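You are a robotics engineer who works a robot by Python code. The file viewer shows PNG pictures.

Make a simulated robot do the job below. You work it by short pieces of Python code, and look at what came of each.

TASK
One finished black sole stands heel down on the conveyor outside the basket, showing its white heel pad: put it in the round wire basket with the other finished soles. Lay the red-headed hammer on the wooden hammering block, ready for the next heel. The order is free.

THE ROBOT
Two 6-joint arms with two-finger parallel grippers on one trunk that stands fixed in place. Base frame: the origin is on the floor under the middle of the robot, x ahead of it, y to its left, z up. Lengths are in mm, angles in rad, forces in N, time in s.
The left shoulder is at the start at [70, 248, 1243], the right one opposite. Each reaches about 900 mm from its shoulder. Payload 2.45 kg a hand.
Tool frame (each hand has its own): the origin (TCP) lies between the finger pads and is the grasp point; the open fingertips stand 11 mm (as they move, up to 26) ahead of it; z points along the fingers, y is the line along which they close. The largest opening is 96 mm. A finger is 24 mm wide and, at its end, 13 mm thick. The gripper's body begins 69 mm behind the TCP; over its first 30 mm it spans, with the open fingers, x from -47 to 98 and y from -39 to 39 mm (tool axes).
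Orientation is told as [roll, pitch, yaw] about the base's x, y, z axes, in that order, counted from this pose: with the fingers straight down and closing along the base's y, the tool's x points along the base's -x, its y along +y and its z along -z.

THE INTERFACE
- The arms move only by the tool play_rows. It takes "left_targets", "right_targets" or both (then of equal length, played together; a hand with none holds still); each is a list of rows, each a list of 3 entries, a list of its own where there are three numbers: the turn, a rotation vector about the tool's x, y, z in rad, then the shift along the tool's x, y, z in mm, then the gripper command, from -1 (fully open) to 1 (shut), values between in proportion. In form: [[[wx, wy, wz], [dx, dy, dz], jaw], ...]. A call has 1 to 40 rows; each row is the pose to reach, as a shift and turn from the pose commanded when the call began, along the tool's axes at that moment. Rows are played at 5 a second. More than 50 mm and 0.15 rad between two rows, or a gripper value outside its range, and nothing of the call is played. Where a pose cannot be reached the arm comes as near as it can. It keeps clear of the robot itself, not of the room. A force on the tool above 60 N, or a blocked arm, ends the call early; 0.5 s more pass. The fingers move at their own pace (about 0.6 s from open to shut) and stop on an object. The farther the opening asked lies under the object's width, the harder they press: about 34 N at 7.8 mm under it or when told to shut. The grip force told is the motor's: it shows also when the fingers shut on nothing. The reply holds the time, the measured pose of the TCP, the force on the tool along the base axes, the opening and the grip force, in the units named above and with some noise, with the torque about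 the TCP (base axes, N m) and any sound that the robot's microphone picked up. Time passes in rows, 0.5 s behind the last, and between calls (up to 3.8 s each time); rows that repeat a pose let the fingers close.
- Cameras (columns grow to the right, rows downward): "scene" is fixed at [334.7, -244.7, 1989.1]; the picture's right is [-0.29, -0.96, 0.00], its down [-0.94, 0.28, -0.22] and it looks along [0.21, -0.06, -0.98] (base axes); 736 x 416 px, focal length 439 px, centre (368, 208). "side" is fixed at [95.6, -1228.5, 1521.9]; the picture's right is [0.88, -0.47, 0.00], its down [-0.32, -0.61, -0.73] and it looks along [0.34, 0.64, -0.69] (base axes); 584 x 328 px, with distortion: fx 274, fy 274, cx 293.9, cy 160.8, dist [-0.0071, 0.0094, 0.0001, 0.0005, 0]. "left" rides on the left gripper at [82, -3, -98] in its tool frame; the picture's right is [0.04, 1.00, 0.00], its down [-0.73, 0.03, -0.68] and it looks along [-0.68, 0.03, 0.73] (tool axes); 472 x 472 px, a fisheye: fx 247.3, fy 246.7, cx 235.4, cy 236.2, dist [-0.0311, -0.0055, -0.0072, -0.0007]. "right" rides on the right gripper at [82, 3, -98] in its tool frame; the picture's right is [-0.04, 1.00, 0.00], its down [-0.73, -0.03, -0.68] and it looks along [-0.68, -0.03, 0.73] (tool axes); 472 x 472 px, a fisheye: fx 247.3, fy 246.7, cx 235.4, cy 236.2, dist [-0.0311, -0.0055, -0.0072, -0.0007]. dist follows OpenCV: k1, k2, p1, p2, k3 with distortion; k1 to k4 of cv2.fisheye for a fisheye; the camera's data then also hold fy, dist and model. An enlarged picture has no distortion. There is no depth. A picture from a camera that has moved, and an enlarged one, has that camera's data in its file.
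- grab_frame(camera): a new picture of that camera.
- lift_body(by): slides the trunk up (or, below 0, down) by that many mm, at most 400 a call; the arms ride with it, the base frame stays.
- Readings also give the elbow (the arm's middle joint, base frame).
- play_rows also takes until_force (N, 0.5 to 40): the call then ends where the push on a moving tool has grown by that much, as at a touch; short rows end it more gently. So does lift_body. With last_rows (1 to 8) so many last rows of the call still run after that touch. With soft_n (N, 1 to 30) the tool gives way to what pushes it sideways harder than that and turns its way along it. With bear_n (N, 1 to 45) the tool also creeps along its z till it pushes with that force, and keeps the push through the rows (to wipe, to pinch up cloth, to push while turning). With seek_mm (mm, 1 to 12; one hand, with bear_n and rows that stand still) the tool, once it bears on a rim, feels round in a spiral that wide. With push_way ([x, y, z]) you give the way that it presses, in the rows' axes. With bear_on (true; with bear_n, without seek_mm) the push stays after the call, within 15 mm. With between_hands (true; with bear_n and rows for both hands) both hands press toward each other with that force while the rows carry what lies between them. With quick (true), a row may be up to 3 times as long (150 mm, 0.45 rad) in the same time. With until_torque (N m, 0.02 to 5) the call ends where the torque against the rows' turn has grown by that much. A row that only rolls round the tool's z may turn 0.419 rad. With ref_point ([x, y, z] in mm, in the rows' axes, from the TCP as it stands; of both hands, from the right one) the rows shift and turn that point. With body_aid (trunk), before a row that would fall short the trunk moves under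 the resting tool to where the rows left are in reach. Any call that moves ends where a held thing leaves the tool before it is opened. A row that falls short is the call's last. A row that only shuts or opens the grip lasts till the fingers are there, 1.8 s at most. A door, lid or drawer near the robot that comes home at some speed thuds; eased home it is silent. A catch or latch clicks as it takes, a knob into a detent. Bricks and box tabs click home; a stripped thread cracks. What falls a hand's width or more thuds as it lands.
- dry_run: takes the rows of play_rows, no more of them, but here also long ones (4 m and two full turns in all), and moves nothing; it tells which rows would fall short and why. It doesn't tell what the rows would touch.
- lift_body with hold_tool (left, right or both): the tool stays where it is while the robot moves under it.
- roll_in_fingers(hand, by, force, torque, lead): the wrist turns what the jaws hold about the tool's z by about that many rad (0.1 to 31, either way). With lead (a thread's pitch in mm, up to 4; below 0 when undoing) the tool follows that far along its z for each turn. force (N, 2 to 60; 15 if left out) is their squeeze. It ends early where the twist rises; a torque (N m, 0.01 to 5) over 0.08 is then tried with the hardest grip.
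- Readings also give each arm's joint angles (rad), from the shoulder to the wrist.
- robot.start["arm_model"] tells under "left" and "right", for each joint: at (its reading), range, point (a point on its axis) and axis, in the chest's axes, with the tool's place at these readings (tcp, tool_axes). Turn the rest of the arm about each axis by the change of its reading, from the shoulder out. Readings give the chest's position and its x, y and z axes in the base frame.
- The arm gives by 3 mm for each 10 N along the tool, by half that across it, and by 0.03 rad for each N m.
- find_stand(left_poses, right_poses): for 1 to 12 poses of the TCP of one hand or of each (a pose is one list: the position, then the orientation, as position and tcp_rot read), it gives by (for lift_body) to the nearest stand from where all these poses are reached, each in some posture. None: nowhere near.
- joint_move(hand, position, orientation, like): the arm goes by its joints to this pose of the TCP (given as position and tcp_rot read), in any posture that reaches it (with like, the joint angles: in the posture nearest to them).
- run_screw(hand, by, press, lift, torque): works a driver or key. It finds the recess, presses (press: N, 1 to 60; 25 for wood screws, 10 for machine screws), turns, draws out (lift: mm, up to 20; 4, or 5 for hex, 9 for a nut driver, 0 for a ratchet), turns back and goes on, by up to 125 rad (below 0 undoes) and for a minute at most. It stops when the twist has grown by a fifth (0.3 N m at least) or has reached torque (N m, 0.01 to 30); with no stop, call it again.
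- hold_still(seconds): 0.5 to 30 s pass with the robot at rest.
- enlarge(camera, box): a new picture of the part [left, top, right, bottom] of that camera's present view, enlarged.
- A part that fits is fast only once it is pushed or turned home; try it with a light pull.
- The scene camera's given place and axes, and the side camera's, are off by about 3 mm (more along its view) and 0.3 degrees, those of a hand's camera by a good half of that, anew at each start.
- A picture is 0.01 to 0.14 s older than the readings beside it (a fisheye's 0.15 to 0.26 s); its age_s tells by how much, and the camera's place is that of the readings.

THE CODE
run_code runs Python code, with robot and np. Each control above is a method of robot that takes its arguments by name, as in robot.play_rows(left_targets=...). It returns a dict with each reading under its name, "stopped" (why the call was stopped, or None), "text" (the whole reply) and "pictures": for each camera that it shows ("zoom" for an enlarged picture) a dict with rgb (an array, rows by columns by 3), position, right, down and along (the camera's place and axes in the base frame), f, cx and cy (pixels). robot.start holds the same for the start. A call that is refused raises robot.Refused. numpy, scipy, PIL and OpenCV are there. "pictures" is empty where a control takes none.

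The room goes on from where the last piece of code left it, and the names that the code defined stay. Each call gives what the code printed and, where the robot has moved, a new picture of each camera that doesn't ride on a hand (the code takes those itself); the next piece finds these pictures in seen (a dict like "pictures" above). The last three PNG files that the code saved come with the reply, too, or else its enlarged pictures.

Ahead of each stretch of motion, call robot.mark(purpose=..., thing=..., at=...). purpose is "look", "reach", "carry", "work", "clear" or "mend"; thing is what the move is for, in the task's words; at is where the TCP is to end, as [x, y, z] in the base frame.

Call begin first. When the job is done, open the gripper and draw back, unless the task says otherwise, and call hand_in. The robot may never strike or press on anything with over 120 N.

Request:
begin()

```text
The code runs in /workdir/runs/start0.
t: 0.0
left_position: [680.0, 248.0, 999.5]
left_tcp_rot: [0.004, -0.002, 0.001]
left_ft_force: [0.3, 1.1, -0.4]
left_wrist_torque: [0.03, -0.01, 0.01]
left_grip_width: 95.8
left_grasp_force: 0.0
left_joint angles: [2.042, 0.0, 0.0, 1.18, -0.002, -0.857, 0.0]
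left_elbow: [418.2, 249.2, 1387.3]
right_position: [374.2, -447.7, 999.3]
right_tcp_rot: [0.002, 0.002, 0.002]
right_ft_force: [0.2, 0.2, -0.6]
right_wrist_torque: [0.03, -0.03, 0.01]
right_grip_width: 95.8
right_grasp_force: 0.1
right_joint angles: [2.81, 1.257, 0.0, 2.236, 1.6, 1.117, -2.431]
right_elbow: [139.4, -605.8, 1343.5]
trunk travel left (down, up): [-728.0, 112.0]
chest position: [5.0, -2.1, 1242.6]
chest axes: [[1.0, 0.0002, -0.0037], [-0.0002, 1.0, 0.0014], [0.0037, -0.0014, 1.0]]
at 0 s; pictures: scene, side
```

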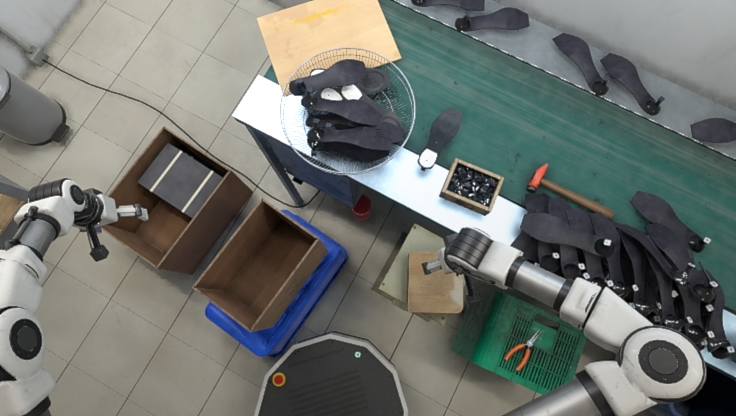

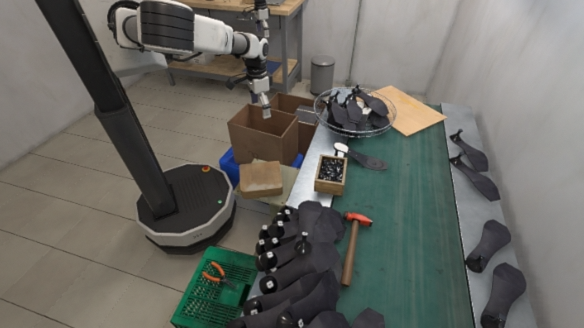

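```python
from PIL import Image
print(robot.start.keys())
for k,v in robot.start['pictures'].items(): print(k,{a:b for a,b in v.items() if a!='rgb'})
print(robot.start['arm_model'])
Z={}
def zoom(cam,box,name):
    r=robot.enlarge(camera=cam,box=box); p=r['pictures']['zoom']; Z[name]=p
    Image.fromarray(p['rgb']).save(name+'.png'); print(name,p['rgb'].shape,{a:b for a,b in p.items() if a!='rgb'}); return p
zoom('scene',[390,90,490,190],'sole_top')
zoom('scene',[510,140,630,240],'ham_top')
zoom('scene',[370,220,490,330],'block_top')
```

```text
dict_keys(['stopped', 'text', 't', 'left_position', 'left_tcp_rot', 'left_ft_force', 'left_wrist_torque', 'left_grip_width', 'left_grasp_force', 'left_joint angles', 'left_elbow', 'right_position', 'right_tcp_rot', 'right_ft_force', 'right_wrist_torque', 'right_grip_width', 'right_grasp_force', 'right_joint angles', 'right_elbow', 'trunk travel left (down, up)', 'chest position', 'chest axes', 'pictures', 'arm_model'])
scene {'position': array([ 334.7, -244.7, 1989.1]), 'right': array([-0.2859, -0.9583,  0.    ]), 'down': array([-0.9356,  0.2791, -0.2162]), 'along': array([ 0.2072, -0.0618, -0.9763]), 'f': 439.4, 'cx': 368.0, 'cy': 208.0, 'age_s': 0.11}
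right {'position': array([ 292.6, -445.5, 1097.8]), 'right': array([0.0386, 0.9993, 0.0028]), 'down': array([ 0.7346, -0.0303,  0.6778]), 'along': array([ 0.6774, -0.0241, -0.7352]), 'f': 247.3, 'cx': 235.4, 'cy': 236.2, 'fy': 246.7, 'dist': array([-0.0311, -0.0055, -0.0072, -0.0007]), 'model': 'fisheye', 'age_s': 0.217}
left {'position': array([ 598.5,  244.7, 1096.5]), 'right': array([-0.0424,  0.9991,  0.0013]), 'down': array([0.7338, 0.0302, 0.6787]), 'along': array([ 0.6781,  0.0298, -0.7344]), 'f': 247.3, 'cx': 235.4, 'cy': 236.2, 'fy': 246.7, 'dist': array([-0.0311, -0.0055, -0.0072, -0.0007]), 'model': 'fisheye', 'age_s': 0.192}
side {'position': array([   95.6, -1228.5,  1521.9]), 'right': array([ 0.8837, -0.4681,  0.    ]), 'down': array([-0.3222, -0.6083, -0.7253]), 'along': array([ 0.3395,  0.641 , -0.6884]), 'f': 274.0, 'cx': 293.9, 'cy': 160.8, 'fy': 274.0, 'dist': array([-0.0071,  0.0094,  0.0001,  0.0005,  0.    ]), 'model': 'radial', 'age_s': 0.114}
{'left': {'at': [2.04238, 0.00087, 0.0, 1.17984, -0.00087, -0.85748, 0.00052], 'range': [[-1.15192, 2.96706], [-0.40143, 2.56563], [0.0, 0.0], [0.03491, 2.51327], [-2.86234, 2.86234], [-2.00713, 2.00713], [-3.00197, 3.00197]], 'point': [[65.4, 177.7, 0.2], [65.4, 250.0, 0.1], [165.7, 250.2, 51.7], [413.7, 250.6, 144.5], [509.7, 250.5, 103.6], [670.9, 250.4, -33.4], [671.4, 250.4, -88.4]], 'axis': [[0.0, -1.0, 0.0014], [-0.4576, 0.0013, 0.8892], [0.0, 0.0, 0.0], [-0.0008, 1.0, -0.0018], [-0.7619, 0.0006, 0.6477], [0.0001, -1.0, 0.0011], [-0.0087, 0.0011, 1.0]], 'slides': [False, False, False, False, False, False, False], 'tcp': [672.7, 250.2, -240.0], 'tool_axes': [[-1.0, -0.0007, -0.0087], [-0.0007, 1.0, -0.0011], [0.0087, -0.0011, -1.0]]}, 'right': {'at': [2.81015, 1.25716, 0.0, 2.23612, 1.60082, 1.11753, -2.43124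], 'range': [[-1.15192, 2.96706], [-0.40143, 2.56563], [0.0, 0.0], [0.03491, 2.51327], [-2.86234, 2.86234], [-2.00713, 2.00713], [-3.00197, 3.00197]], 'point': [[65.4, -174.1, 0.7], [65.4, -246.4, 0.9], [76.6, -353.6, 33.9], [132.1, -603.7, 101.2], [220.7, -568.5, 58.9], [365.3, -444.4, -33.0], [365.7, -444.4, -88.0]], 'axis': [[0.0, -1.0, 0.0014], [0.9468, -0.0005, -0.3219], [0.0, 0.0, 0.0], [0.3062, 0.3099, 0.9001], [0.6835, 0.5866, -0.4345], [-0.6532, 0.7572, -0.0052], [0.0063, -0.0014, -1.0]], 'slides': [False, False, False, False, False, False, False], 'tcp': [366.6, -444.7, -239.6], 'tool_axes': [[-1.0, -0.0014, -0.0063], [-0.0014, 1.0, -0.0014], [0.0063, -0.0014, -1.0]]}}
sole_top (416, 736, 3) {'position': array([ 334.7, -244.7, 1989.1]), 'right': array([-0.2859, -0.9583,  0.    ]), 'down': array([-0.9356,  0.2791, -0.2162]), 'along': array([ 0.2072, -0.0618, -0.9763]), 'f': 1828.0, 'cx': 68.5, 'cy': 490.9, 'age_s': 0.11}
ham_top (416, 736, 3) {'position': array([ 334.7, -244.7, 1989.1]), 'right': array([-0.2859, -0.9583,  0.    ]), 'down': array([-0.9356,  0.2791, -0.2162]), 'along': array([ 0.2072, -0.0618, -0.9763]), 'f': 1828.0, 'cx': -472.3, 'cy': 282.9, 'age_s': 0.11}
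block_top (416, 736, 3) {'position': array([ 334.7, -244.7, 1989.1]), 'right': array([-0.2859, -0.9583,  0.    ]), 'down': array([-0.9356,  0.2791, -0.2162]), 'along': array([ 0.2072, -0.0618, -0.9763]), 'f': 1661.8, 'cx': 133.5, 'cy': -45.4, 'age_s': 0.11}
at 0 s; pictures: sole_top.png, ham_top.png, block_top.png
```

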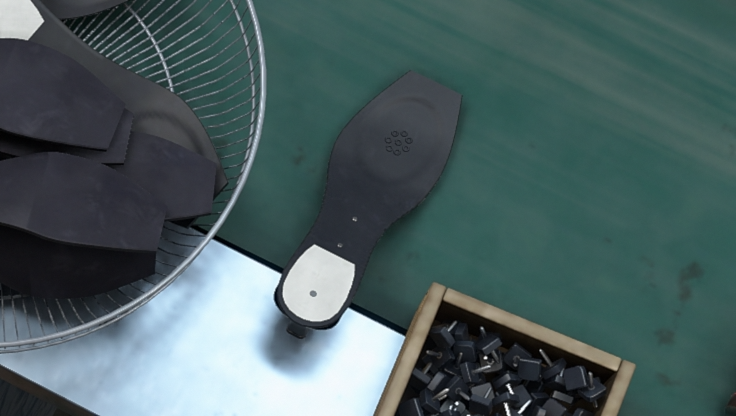

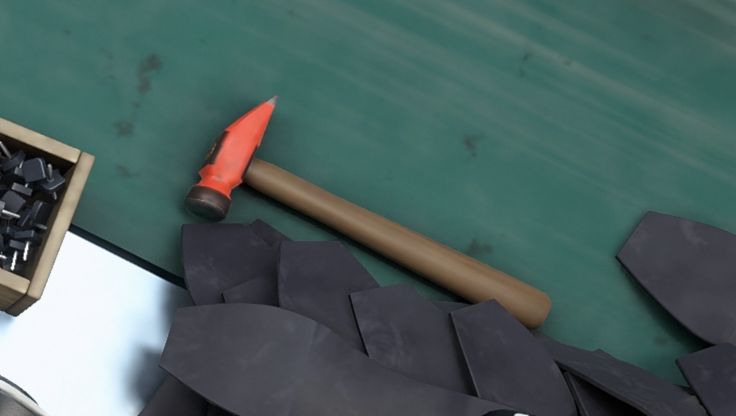

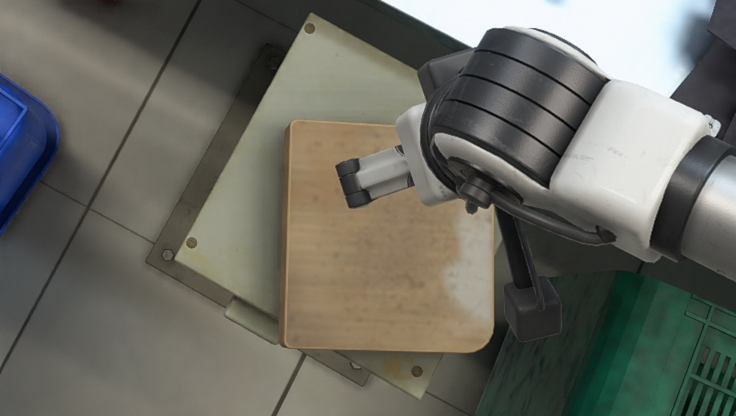

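```python
zoom('side',[320,125,400,185],'sole_side')
zoom('side',[310,200,400,295],'ham_side')
zoom('side',[220,145,310,215],'block_side')
```

```text
sole_side (327, 584, 3) {'position': array([   95.6, -1228.5,  1521.9]), 'right': array([ 0.8837, -0.4681,  0.    ]), 'down': array([-0.3222, -0.6083, -0.7253]), 'along': array([ 0.3395,  0.641 , -0.6884]), 'f': 1494.2, 'cx': -68.6, 'cy': 195.4, 'age_s': 0.114}
ham_side (327, 584, 3) {'position': array([   95.6, -1228.5,  1521.9]), 'right': array([ 0.8837, -0.4681,  0.    ]), 'down': array([-0.3222, -0.6083, -0.7253]), 'along': array([ 0.3395,  0.641 , -0.6884]), 'f': 942.8, 'cx': 81.6, 'cy': -135.1, 'age_s': 0.114}
block_side (327, 584, 3) {'position': array([   95.6, -1228.5,  1521.9]), 'right': array([ 0.8837, -0.4681,  0.    ]), 'down': array([-0.3222, -0.6083, -0.7253]), 'along': array([ 0.3395,  0.641 , -0.6884]), 'f': 1280.5, 'cx': 427.3, 'cy': 73.8, 'age_s': 0.114}
at 0 s; pictures: sole_side.png, ham_side.png, block_side.png
```

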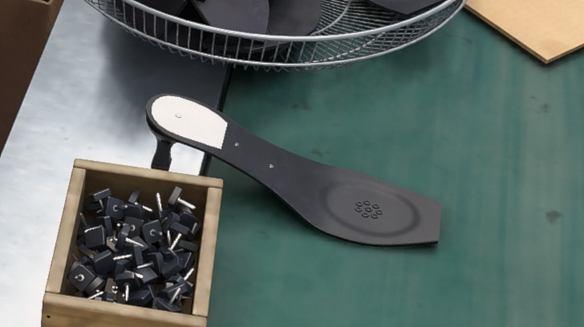

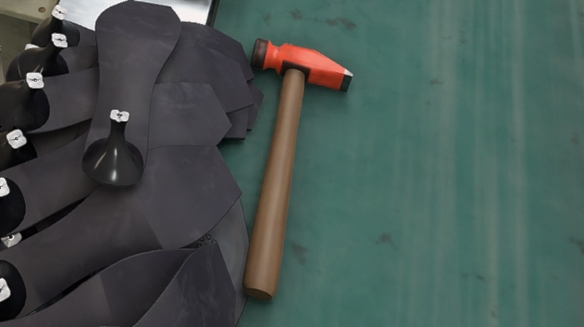

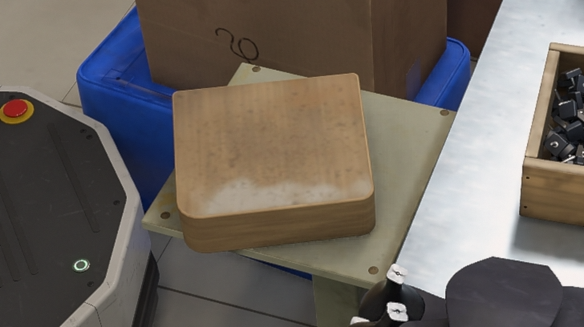

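```python
zoom('scene',[270,35,430,185],'basket_top')
zoom('side',[300,75,410,145],'basket_side')
r=robot.grab_frame(camera='right'); Z['r0']=r['pictures']['right']; Image.fromarray(Z['r0']['rgb']).resize((944,944),Image.LANCZOS).save('r0.png')
```

```text
basket_top (416, 736, 3) {'position': array([ 334.7, -244.7, 1989.1]), 'right': array([-0.2859, -0.9583,  0.    ]), 'down': array([-0.9356,  0.2791, -0.2162]), 'along': array([ 0.2072, -0.0618, -0.9763]), 'f': 1218.6, 'cx': 417.9, 'cy': 479.8, 'age_s': 0.11}
basket_side (327, 584, 3) {'position': array([   95.6, -1228.5,  1521.9]), 'right': array([ 0.8837, -0.4681,  0.    ]), 'down': array([-0.3222, -0.6083, -0.7253]), 'along': array([ 0.3395,  0.641 , -0.6884]), 'f': 1278.9, 'cx': 6.6, 'cy': 401.0, 'age_s': 0.114}
at 0 s; pictures: basket_top.png, basket_side.png, r0.png
```

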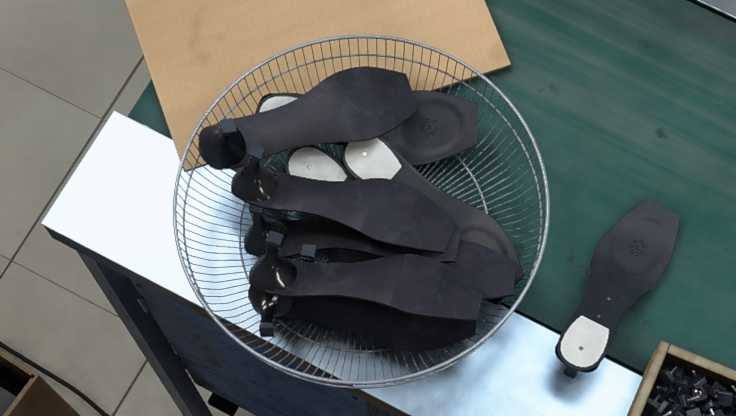

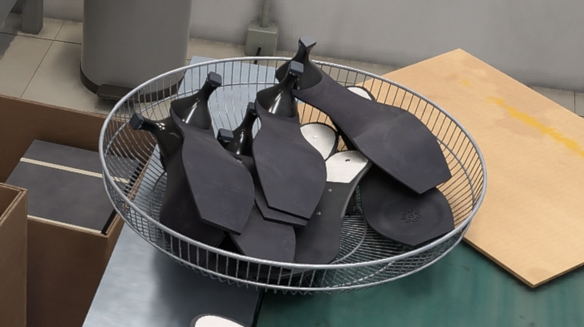

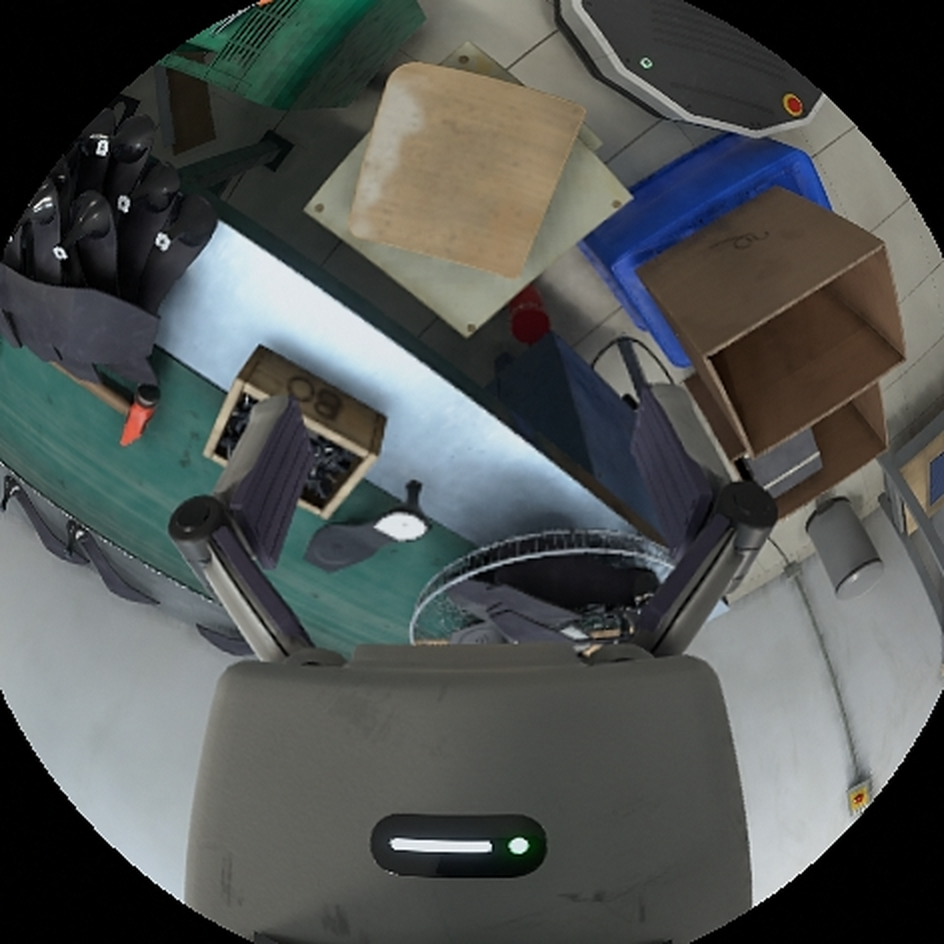

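```python
import cv2
from scipy.spatial.transform import Rotation as Rot
np.set_printoptions(precision=3,suppress=True)
def ray(p,uv):
    u,v=uv
    m=p.get('model')
    K=np.array([[p['f'],0,p['cx']],[0,p.get('fy',p['f']),p['cy']],[0,0,1.]])
    if m=='fisheye':
        x,y=cv2.fisheye.undistortPoints(np.array([[[u,v]]],float),K,np.array(p['dist'],float))[0,0]
    elif m=='radial':
        x,y=cv2.undistortPoints(np.array([[[u,v]]],float),K,np.array(p['dist'],float))[0,0]
    else: x,y=(u-p['cx'])/p['f'],(v-p['cy'])/p['f']
    d=x*np.array(p['right'])+y*np.array(p['down'])+np.array(p['along'])
    return np.array(p['position'],float),d/np.linalg.norm(d)
def tri(*obs):
    A=np.zeros((3,3));b=np.zeros(3);rs=[]
    for n,uv in obs:
        o,d=ray(Z[n],uv);M=np.eye(3)-np.outer(d,d);A+=M;b+=M@o;rs.append((o,M))
    X=np.linalg.solve(A,b)
    return X,[round(float(np.linalg.norm(M@(X-o))),1) for o,M in rs]
def onz(n,uv,z):
    o,d=ray(Z[n],uv);return o+d*(z-o[2])/d[2]
def proj(p,X):
    if isinstance(p,str):p=Z[p]
    X=np.atleast_2d(np.array(X,float))-p['position']
    c=np.stack([X@p['right'],X@p['down'],X@p['along']],1)
    K=np.array([[p['f'],0,p['cx']],[0,p.get('fy',p['f']),p['cy']],[0,0,1.]])
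    m=p.get('model')
    if m=='fisheye': return cv2.fisheye.projectPoints(c[None],np.zeros(3),np.zeros(3),K,np.array(p['dist'],float))[0][0]
    D=np.array(p['dist'],float) if m=='radial' else np.zeros(5)
    return cv2.projectPoints(c,np.zeros(3),np.zeros(3),K,D)[0][:,0]
print('sole')
for nm,a,b in [('heel screw',(313,294),(178,116)),('nail1',(340,245),(236.5,145)),('nail2',(354.5,219),(271,166)),('flower',(398,143),(368,210)),('toeL',(411,70),(441,206)),('toeR',(462,95),(438,242)),('padL',(314,244),(227,121)),('padR',(355,265),(221,149))]:
    print(nm,tri(('sole_top',a),('sole_side',b)))
print('box corners',tri(('sole_top',(434,284)),('sole_side',(223,179))),tri(('sole_top',(635,363)),('sole_side',(207,318))))
print('hammer')
for nm,a,b in [('tip',(276,97),(352,76)),('neck',(250,172),(295,70)),('end',(543,312),(258,292)),('face',(205,208),(259,54))]:
    print(nm,tri(('ham_top',a),('ham_side',b)))
print('block')
for nm,a,b,c in [('FL',(291,121),(357,74),(518/2,278/2)),('BL',(284,347),(173,92),(586/2,106/2)),('BR',(492,350),(180,219),(396/2,60/2))]:
    print(nm,tri(('block_top',a),('block_side',b)),tri(('block_top',a),('block_side',b),('r0',c)))
print('FR',tri(('block_side',(374,197)),('r0',(347/2,235/2))))
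print('plate',tri(('block_top',(309.5,28)),('block_side',(445,112))),tri(('block_top',(191,243)),('block_side',(256,69))),tri(('block_top',(417,371)),('block_side',(165,215))))
```

```text
sole
heel screw (array([ 683.819, -529.111,  759.482]), [1.1, 1.1])
nail1 (array([ 718.284, -563.401,  741.713]), [0.9, 0.9])
nail2 (array([ 739.035, -583.808,  726.877]), [1.1, 1.1])
flower (array([ 795.027, -641.131,  702.22 ]), [1.1, 1.1])
toeL (array([ 845.759, -667.831,  706.809]), [0.3, 0.3])
toeR (array([ 815.332, -697.898,  707.722]), [0.5, 0.5])
padL (array([ 721.889, -543.731,  750.112]), [1.1, 1.1])
padR (array([ 699.104, -567.307,  748.47 ]), [1.2, 1.2])
box corners (array([ 665.04 , -611.432,  767.391]), [1.9, 1.9]) (array([ 569.19 , -723.754,  774.457]), [2.0, 2.0])
hammer
tip (array([ 580.397, -882.651,  728.282]), [0.9, 0.9])
neck (array([ 535.896, -847.539,  722.756]), [2.9, 2.9])
end (array([  378.485, -1009.096,   719.221]), [0.4, 0.4])
face (array([ 520.824, -810.405,  713.733]), [2.2, 2.2])
block
FL (array([ 450.597, -409.418,  676.319]), [2.3, 2.3]) (array([ 449.723, -408.774,  675.071]), [1.2, 3.5, 2.4])
BL (array([ 286.252, -350.815,  676.947]), [2.2, 2.2]) (array([ 285.458, -351.217,  677.251]), [1.6, 2.9, 1.5])
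BR (array([ 238.403, -502.933,  678.405]), [2.1, 2.1]) (array([ 238.392, -501.969,  677.504]), [2.2, 2.3, 1.2])
FR (array([ 397.277, -556.526,  675.318]), [1.6, 1.6])
plate (array([ 523.555, -453.553,  629.567]), [1.9, 1.9]) (array([ 383.63 , -307.709,  627.919]), [2.1, 2.1]) (array([ 236.413, -450.102,  629.553]), [2.0, 2.0])
at 0 s; pictures: none, as the robot has not moved
```

```python
def zoom2(cam,box,name,s=1.6):
    r=robot.enlarge(camera=cam,box=box); p=r['pictures']['zoom']; Z[name]=p
    Image.fromarray(p['rgb']).save(name+'.png'); print(name,p['rgb'].shape,p['f']); return p
zoom2('scene',[518,155,622,225],'ham_top2')
zoom2('side',[330,205,385,240],'ham_side2')
zoom2('side',[325,250,380,295],'ham_side3')
```

```text
ham_top2 (416, 736, 3) 2611.4
ham_side2 (327, 584, 3) 2560.9
ham_side3 (327, 584, 3) 1987.6
at 0 s; pictures: ham_top2.png, ham_side2.png, ham_side3.png
```

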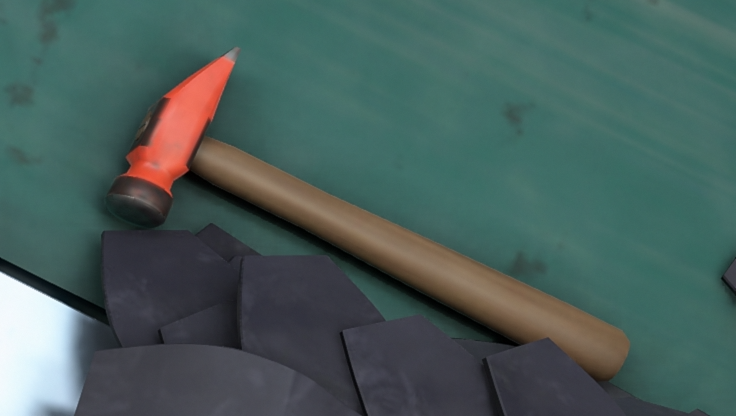

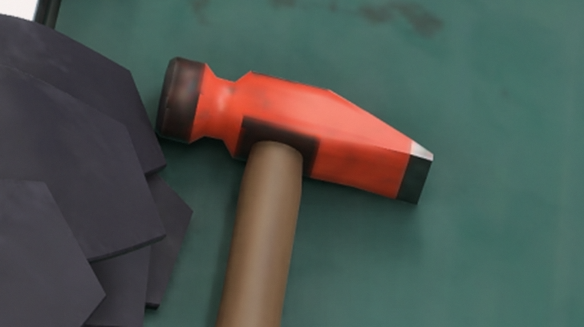

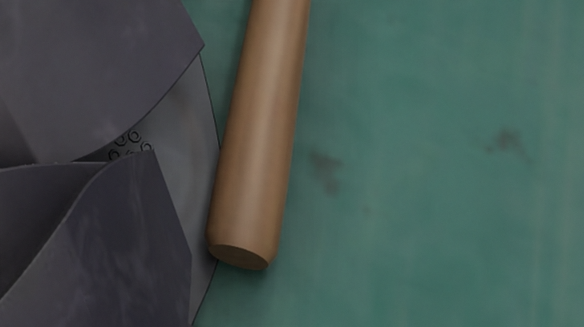

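```python
zoom2('right',[140,222,230,302],'sole_r')
zoom2('right',[150,15,320,175],'block_r')
zoom2('right',[10,150,110,240],'ham_r')
```

```text
sole_r (472, 472, 3) 1186.1
block_r (472, 472, 3) 386.8
ham_r (472, 472, 3) 483.3
at 0 s; pictures: sole_r.png, block_r.png, ham_r.png
```

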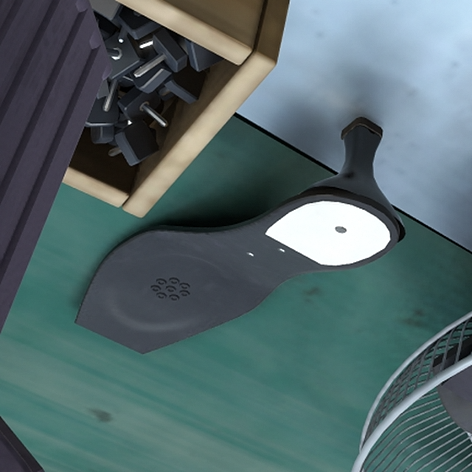

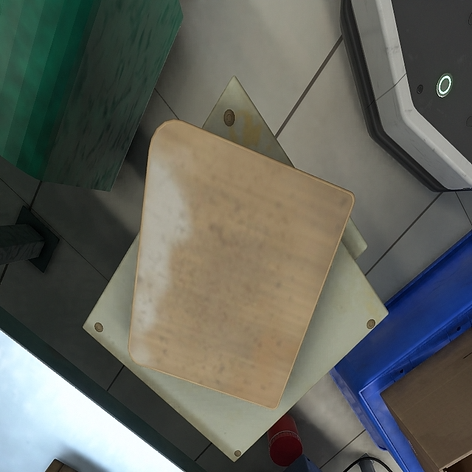

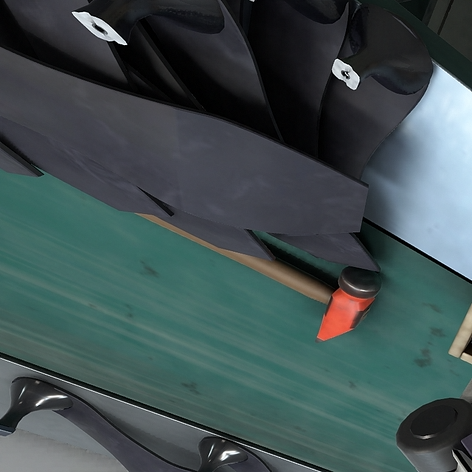

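```python
for nm,a,b,c in [('heel screw',(313,294),(178,116),(341,229.5)),('nail1',(340,245),(236.5,145),(282,250)),('nail2',(354.5,219),(271,166),(250,255)),('flower',(398,143),(368,210),(170.5,289)),('toeL',(411,70),(441,206),(143,353)),('toeR',(462,95),(438,242),(75,322)),('padL',(314,244),(227,121),(324,265)),('padR',(355,265),(221,149),(265,233))]:
    print(nm,tri(('sole_top',a),('sole_side',b),('sole_r',c)))
print('heel tip',tri(('sole_top',(296,332)),('sole_r',(362,127))))
print('box',tri(('sole_top',(434,284)),('sole_side',(223,179)),('sole_r',(140,217))))
print('box2',tri(('sole_side',(75,160)),('sole_r',(256,54))))
print('hammer')
print('tip top',tri(('ham_top2',(238,47)),('ham_side2',(432,157)),('ham_r',(319,341))))
print('tip bot',onz('ham_side2',(416,204),702))
print('corner top peen/far',tri(('ham_top2',(163,97)),('ham_side2',(330,90))))
print('corner top face/far',tri(('ham_top2',(139,145)),('ham_side2',(251,71))))
print('face',tri(('ham_top2',(134,208)),('ham_r',(360,279))))
print('end',tri(('ham_top2',(618,356)),('ham_side3',(238,257))))
print('belt mark',tri(('ham_top2',(515,116)),('ham_side3',(508,143))),tri(('ham_top2',(526,268)),('ham_side3',(326,166))))
print('tips')
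print(tri(('ham_top2',(104,231)),('ham_side2',(131,70))),tri(('ham_top2',(192,231)),('ham_side2',(164,165))),tri(('ham_top2',(211,223)),('ham_side2',(192,210))),tri(('ham_top2',(243,256)),('ham_side2',(123,126))),tri(('ham_top2',(326,255)),('ham_side2',(166,234))))
print(tri(('ham_top2',(343,331)),('ham_side2',(45,181))),tri(('ham_top2',(421,316)),('ham_side2',(106,297))))
for uv in [(208,138),(192,172),(300,180),(281,217),(400,228),(380,268),(600,319),(580,368)]:
    print(uv,onz('ham_top2',uv,714))
for uv in [(250,152),(303,160),(218,326),(283,326)]:
    print(uv,onz('ham_side2',uv,714))
for uv in [(252,0),(311,0),(206,235),(277,250)]:
    print(uv,onz('ham_side3',uv,714))
```

```text
heel screw (array([ 683.936, -528.591,  756.94 ]), [0.8, 2.5, 2.2])
nail1 (array([ 718.597, -562.753,  738.607]), [1.0, 2.6, 2.5])
nail2 (array([ 739.241, -583.443,  723.848]), [0.7, 2.8, 2.6])
flower (array([ 795.527, -640.737,  698.754]), [0.9, 2.9, 2.7])
toeL (array([ 846.605, -667.375,  703.123]), [1.4, 2.3, 2.7])
toeR (array([ 816.139, -697.483,  703.709]), [1.5, 2.7, 3.0])
padL (array([ 722.304, -542.86 ,  746.151]), [1.3, 3.2, 3.2])
padR (array([ 699.385, -566.593,  745.031]), [1.1, 3.0, 2.8])
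heel tip (array([ 675.859, -522.266,  697.891]), [0.7, 0.7])
box (array([ 665.159, -610.949,  764.14 ]), [1.2, 3.6, 2.8])
box2 (array([ 576.961, -544.386,  766.507]), [4.2, 4.2])
hammer
tip top (array([ 581.856, -881.846,  723.446]), [3.6, 3.2, 4.2])
tip bot [ 579.846 -883.721  702.   ]
corner top peen/far (array([ 568.312, -839.296,  725.446]), [1.2, 1.2])
corner top face/far (array([ 547.928, -818.436,  725.215]), [0.8, 0.8])
face (array([ 520.455, -812.35 ,  705.019]), [0.4, 0.4])
end (array([  378.418, -1010.026,   717.617]), [0.0, 0.0])
belt mark (array([  511.382, -1019.992,   701.752]), [1.1, 1.1]) (array([ 435.756, -992.538,  704.294]), [1.7, 1.7])
tips
(array([ 513.407, -790.624,  713.897]), [1.5, 1.5]) (array([ 499.872, -832.244,  715.006]), [0.8, 0.8]) (array([ 502.584, -847.935,  704.615]), [1.0, 1.0]) (array([ 475.753, -832.348,  756.335]), [0.8, 0.8]) (array([ 465.373, -873.567,  751.904]), [1.0, 1.0])
(array([ 425.917, -851.802,  782.833]), [1.5, 1.5]) (array([ 422.639, -894.235,  774.746]), [1.5, 1.5])
(208, 138) [ 542.476 -858.017  714.   ]
(192, 172) [ 528.081 -843.661  714.   ]
(300, 180) [ 508.54  -894.481  714.   ]
(281, 217) [ 493.271 -878.035  714.   ]
(400, 228) [ 470.794 -933.351  714.   ]
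(380, 268) [ 454.41  -915.776  714.   ]
(600, 319) [  398.59  -1011.164   714.   ]
(580, 368) [ 378.346 -991.641  714.   ]
(250, 152) [ 532.729 -842.219  714.   ]
(303, 160) [ 547.977 -854.251  714.   ]
(218, 326) [ 479.098 -895.351  714.   ]
(283, 326) [ 499.282 -906.043  714.   ]
(252, 0) [ 450.305 -920.936  714.   ]
(311, 0) [ 473.224 -933.077  714.   ]
(206, 235) [ 373.39  -995.882  714.   ]
(277, 250) [  395.064 -1014.084   714.   ]
at 0 s; pictures: none, as the robot has not moved
```

```python
zoom2('side',[235,55,290,122],'grip_side')
zoom2('scene',[70,180,160,265],'gripL_top')
zoom2('right',[70,180,190,340],'fing_r')
```

```text
grip_side (327, 584, 3) 1335.7
gripL_top (416, 736, 3) 2150.6
fing_r (472, 472, 3) 560.0
at 0 s; pictures: grip_side.png, gripL_top.png, fing_r.png
```

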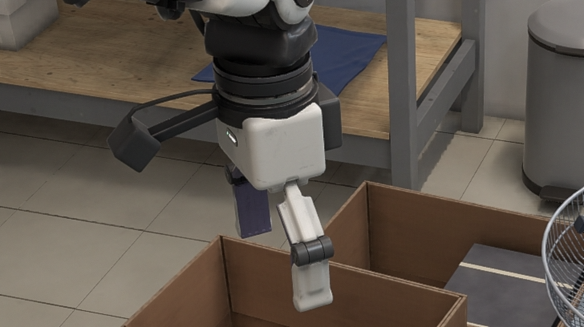

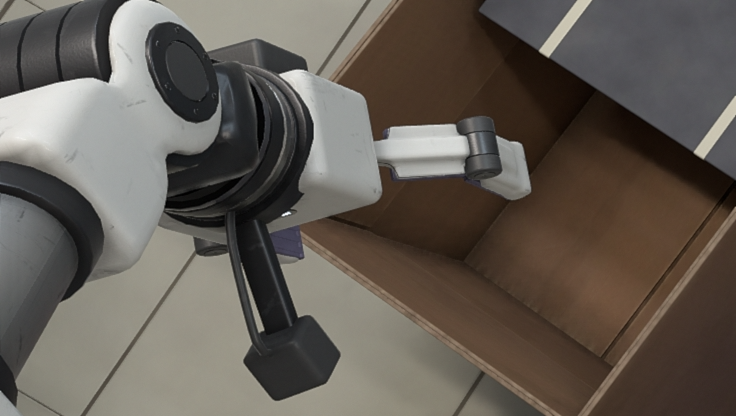

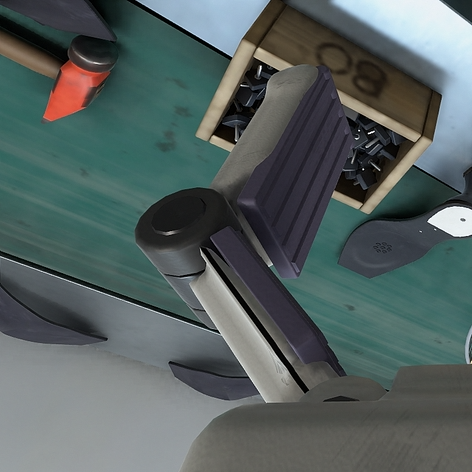

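```python
R0=np.diag([-1.,1,-1])
def Rm(rpy): return Rot.from_euler('xyz',rpy).as_matrix()@R0
def rpy(R): return Rot.from_matrix(R@R0.T).as_euler('xyz')
S=robot.start
Pc=np.array(S['right_position']);Rc=Rm(S['right_tcp_rot'])
def ontool(n,uv,x,P,R):
    o,d=ray(Z[n],uv);o=R.T@(o-P);d=R.T@d;return o+d*(x-o[0])/d[0]
for uv in [(329,68),(318,66),(300,65),(275,73),(262,95),(250,130),(212,187),(253,203),(237,200),(180,215),(140,230),(225,228),(190,280),(270,400)]:
    print(uv,ontool('fing_r',uv,12,Pc,Rc))
# basket rim fit
from scipy.optimize import least_squares
top=[(174,215),(190,150),(240,76),(300,45),(365,36),(440,51),(500,93),(540,160),(548,215),(530,280),(480,345),(420,376),(360,386),(290,374),(220,325),(186,270)]
sd=[(101,150),(130,93),(200,64),(260,58),(330,64),(400,85),(460,126),(485,180),(460,235),(400,261),(320,267),(240,257),(160,226),(115,188)]
def res(x):
    return [np.linalg.norm(onz(n,uv,x[2])[:2]-x[:2])-x[3] for n,l in (('basket_top',top),('basket_side',sd)) for uv in l]
f=least_squares(res,[830,-330,800,190]);print('rim',f.x,np.abs(f.fun).max());rim=f.x
am=S['arm_model']['right']
def fk(q,chest):
    T=np.eye(4);pts=[]
    for i in range(7):
        a=np.array(am['axis'][i]);p=np.array(am['point'][i])
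        pts.append(T[:3,:3]@p+T[:3,3]+chest)
        if np.linalg.norm(a)<.1: continue
        R=Rot.from_rotvec(a/np.linalg.norm(a)*(q[i]-am['at'][i])).as_matrix()
        M=np.eye(4);M[:3,:3]=R;M[:3,3]=p-R@p;T=T@M
    return T[:3,:3]@am['tcp']+T[:3,3]+chest,T[:3,:3]@np.array(am['tool_axes']).T,np.array(pts)
print(fk(S['right_joint angles'],np.array(S['chest position'])))
for nm,a,b in [('A heel tip',(227,126),(306,41)),('A toeL',(406,74),(451,178)),('A toeR',(417,110),(421,194)),('B heel tip',(254,151),(296,67)),('B toeL',(454,223),(309,219)),('B toeR',(445,252),(268,206)),('C heel tip',(275,238),(214,78)),('C toeL',(483,291),(241,233)),('C toeR',(477,319),(200,218)),('D heel tip',(267,329),(136,121)),('E heel tip',(308,251),(225,134)),('F screw',(364,154),(347,159)),('G flower',(430,127),(411,216)),('E toe',(517,262),(295,230))]:
    print(nm,tri(('basket_top',a),('basket_side',b)))
```

```text
(329, 68) [ 12.    -47.764   9.606]
(318, 66) [ 12.    -50.594  10.601]
(300, 65) [ 12.    -54.999  11.289]
(275, 73) [ 12.    -59.825   8.326]
(262, 95) [ 12.    -59.763  -0.064]
(250, 130) [ 12.    -57.871 -11.948]
(212, 187) [ 12.    -58.744 -27.869]
(253, 203) [ 12.    -49.659 -32.116]
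(237, 200) [ 12.    -52.816 -31.284]
(180, 215) [ 12.    -61.475 -34.451]
(140, 230) [ 12.    -66.807 -37.59 ]
(225, 228) [ 12.    -52.306 -37.664]
(190, 280) [ 12.    -53.487 -47.965]
(270, 400) [ 12.    -34.388 -66.793]
rim [ 894.936 -349.438  789.422  198.922] 5.345037703706396
(array([ 371.786, -446.903, 1002.989]), array([[-1.   , -0.001,  0.007],
       [-0.001,  1.   , -0.002],
       [-0.007, -0.002, -1.   ]]), array([[  70.4  , -176.2  , 1243.3  ],
       [  70.4  , -248.5  , 1243.5  ],
       [  81.61 , -355.694, 1276.515],
       [ 137.133, -605.781, 1343.844],
       [ 225.731, -570.594, 1301.527],
       [ 370.327, -446.52 , 1209.588],
       [ 370.77 , -446.542, 1154.588]]))
A heel tip (array([ 995.206, -235.701,  837.625]), [0.5, 0.5])
A toeL (array([1041.054, -441.71 ,  765.324]), [0.5, 0.5])
A toeR (array([1000.339, -442.499,  758.219]), [1.5, 1.5])
B heel tip (array([ 968.876, -255.529,  822.144]), [0.9, 0.9])
B toeL (array([ 853.241, -440.015,  773.877]), [1.7, 1.7])
B toeR (array([ 817.402, -418.556,  788.427]), [0.7, 0.7])
C heel tip (array([ 862.537, -250.822,  834.599]), [0.5, 0.5])
C toeL (array([ 765.036, -444.261,  789.497]), [1.7, 1.7])
C toeR (array([ 729.707, -425.628,  807.759]), [0.1, 0.1])
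D heel tip (array([ 790.076, -216.646,  784.56 ]), [0.8, 0.8])
E heel tip (array([ 862.638, -280.877,  782.285]), [0.9, 0.9])
F screw (array([ 958.514, -369.809,  772.365]), [1.2, 1.2])
G flower (array([ 983.694, -452.547,  742.565]), [0.6, 0.6])
E toe (array([ 784.418, -487.162,  811.006]), [8.7, 8.7])
at 0 s; pictures: none, as the robot has not moved
```

```python
def bright(name,s=2,g=0.6,crop=None):
    a=(255*(Z[name]['rgb']/255.)**g).astype(np.uint8)
    im=Image.fromarray(a)
    if crop: im=im.crop(crop)
    im.resize((int(im.width*s),int(im.height*s)),Image.LANCZOS).save(name+'.png')
zoom2('scene',[285,70,420,165],'b_top2');bright('b_top2')
zoom2('side',[315,82,398,135],'b_side2');bright('b_side2',2.5)
r=robot.grab_frame(camera='left'); Z['l0']=r['pictures']['left']; print(proj('l0',[rim[:3],[700,-350,790],[1100,-350,790],[895,-150,790]]));bright('l0',2,1)
```

```text
b_top2 (416, 736, 3) 1924.2
b_side2 (327, 584, 3) 1690.0
[[  3.686 232.834]
 [-21.192 171.445]
 [ 34.853 282.337]
 [ 47.612 235.11 ]]
at 0 s; pictures: b_top2.png, b_side2.png, l0.png
```

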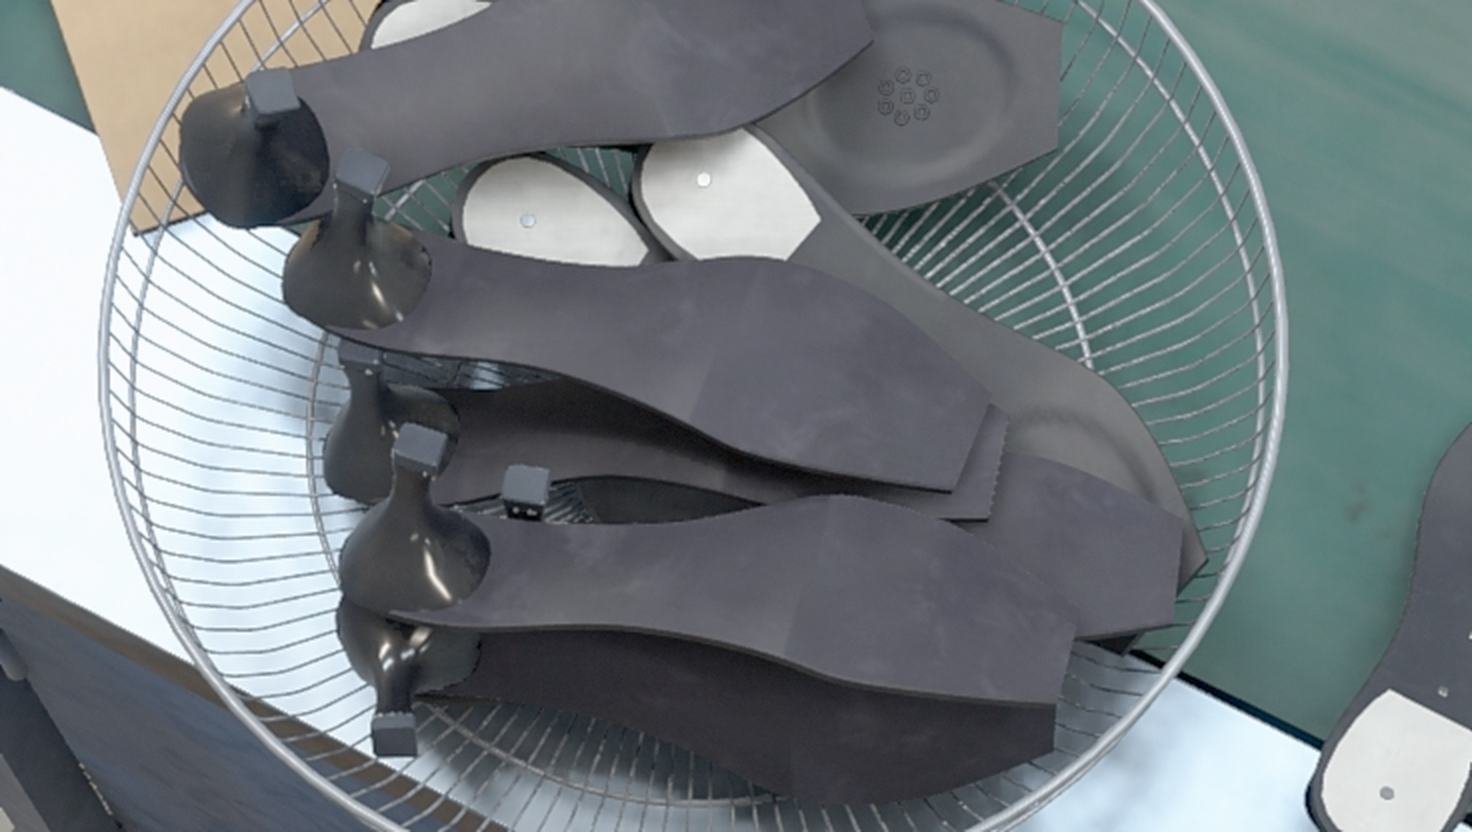

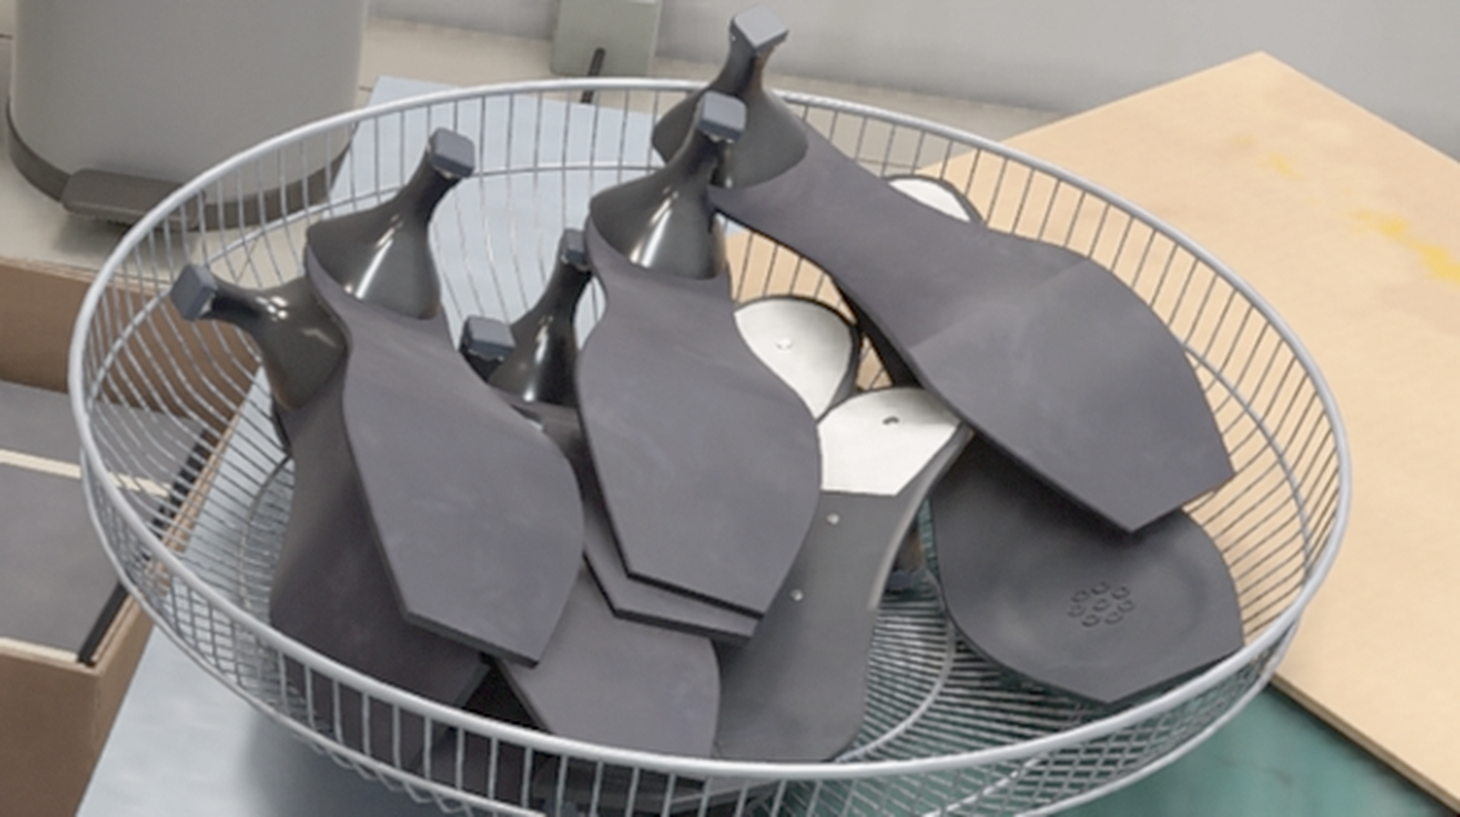

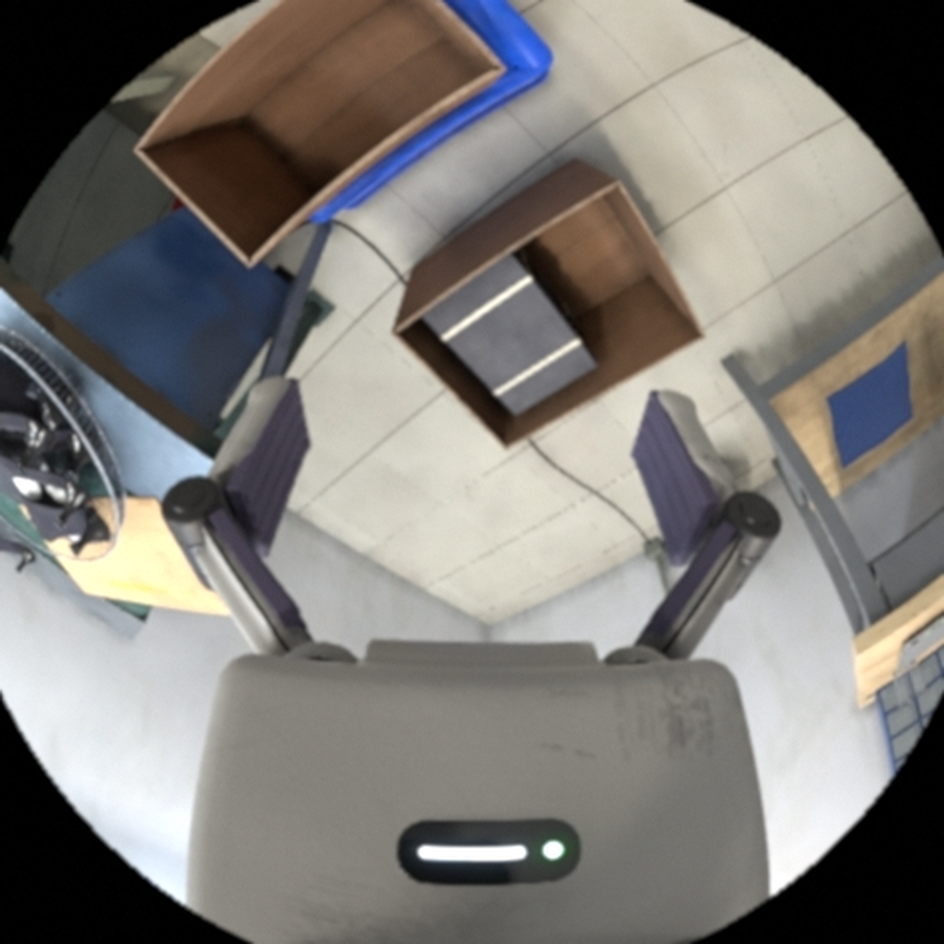

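```python
import importlib
print([ (m,importlib.util.find_spec(m) is not None) for m in ['matplotlib']])
# sole frame: origin under heel screw on belt
th=np.arctan2(-682.8+529.1,830.5-683.8);print(np.degrees(th))
Rs=Rot.from_euler('z',th).as_matrix();Os=np.array([683.8,-529.1,700.])
tos=lambda X:(np.array(X)-Os)@Rs
LM={'screw':[683.8,-529.1,759],'n1':[718.3,-563.4,741.3],'n2':[739,-583.8,726.5],'fl':[795,-641.1,703],'tL':[845.8,-667.8,706.8],'tR':[815.3,-697.9,707.5],'pL':[721.9,-543.7,749.5],'pR':[699.1,-567.3,748.3],'tip':[676,-522,700]}
LM={k:tos(v) for k,v in LM.items()};print(LM)
pu=[-30,0,20,37,49,77,100,120,140,160,212];pw=[62,59,55,48.5,41.3,26.5,13,6,4,4,7]
prof=lambda u:np.interp(u,pu,pw)
ol=[(411,70),(385,91),(355,115),(336,143),(328,175),(322,210),(304,240),(284,270),(276,295),(283,315),(300,326),(322,329),(340,318),(355,290),(368,258),(386,228),(415,205),(440,175),(454,135),(462,95)]
OL=[]
for uv in ol:
    z=730
    for i in range(10):
        X=onz('sole_top',uv,z);z=700+prof(tos(X)[0])
    OL.append(tos(X))
OL=np.array(OL);print(OL)
```

```text
[('matplotlib', False)]
-46.3348797838988
{'screw': array([ 0.,  0., 59.]), 'n1': array([48.632,  1.275, 41.3  ]), 'n2': array([77.682,  2.164, 26.5  ]), 'fl': array([157.797,   3.111,   3.   ]), 'tL': array([212.185,  21.424,   6.8  ]), 'tR': array([212.901, -21.421,   7.5  ]), 'pL': array([36.867, 17.481, 49.5  ]), 'pR': array([ 38.197, -15.307,  48.3  ]), 'tip': array([-10.522,  -0.74 ,   0.   ])}
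[[211.768  21.268   6.987]
 [187.523  30.527   5.588]
 [159.8    41.261   4.   ]
 [132.379  43.072   4.762]
 [103.796  35.781  11.671]
 [ 69.471  25.464  30.479]
 [ 35.283  24.746  49.156]
 [  5.     25.886  58.   ]
 [-15.062  21.83   60.506]
 [-25.992  10.492  61.599]
 [-27.237  -3.703  61.724]
 [-21.319 -18.126  61.132]
 [ -7.417 -25.283  59.742]
 [ 17.738 -24.694  55.452]
 [ 49.126 -21.181  41.234]
 [ 83.594 -21.339  22.63 ]
 [116.857 -31.266   7.1  ]
 [148.681 -36.494   4.   ]
 [181.825 -30.997   5.259]
 [212.753 -21.534   7.   ]]
at 0 s; pictures: none, as the robot has not moved
```

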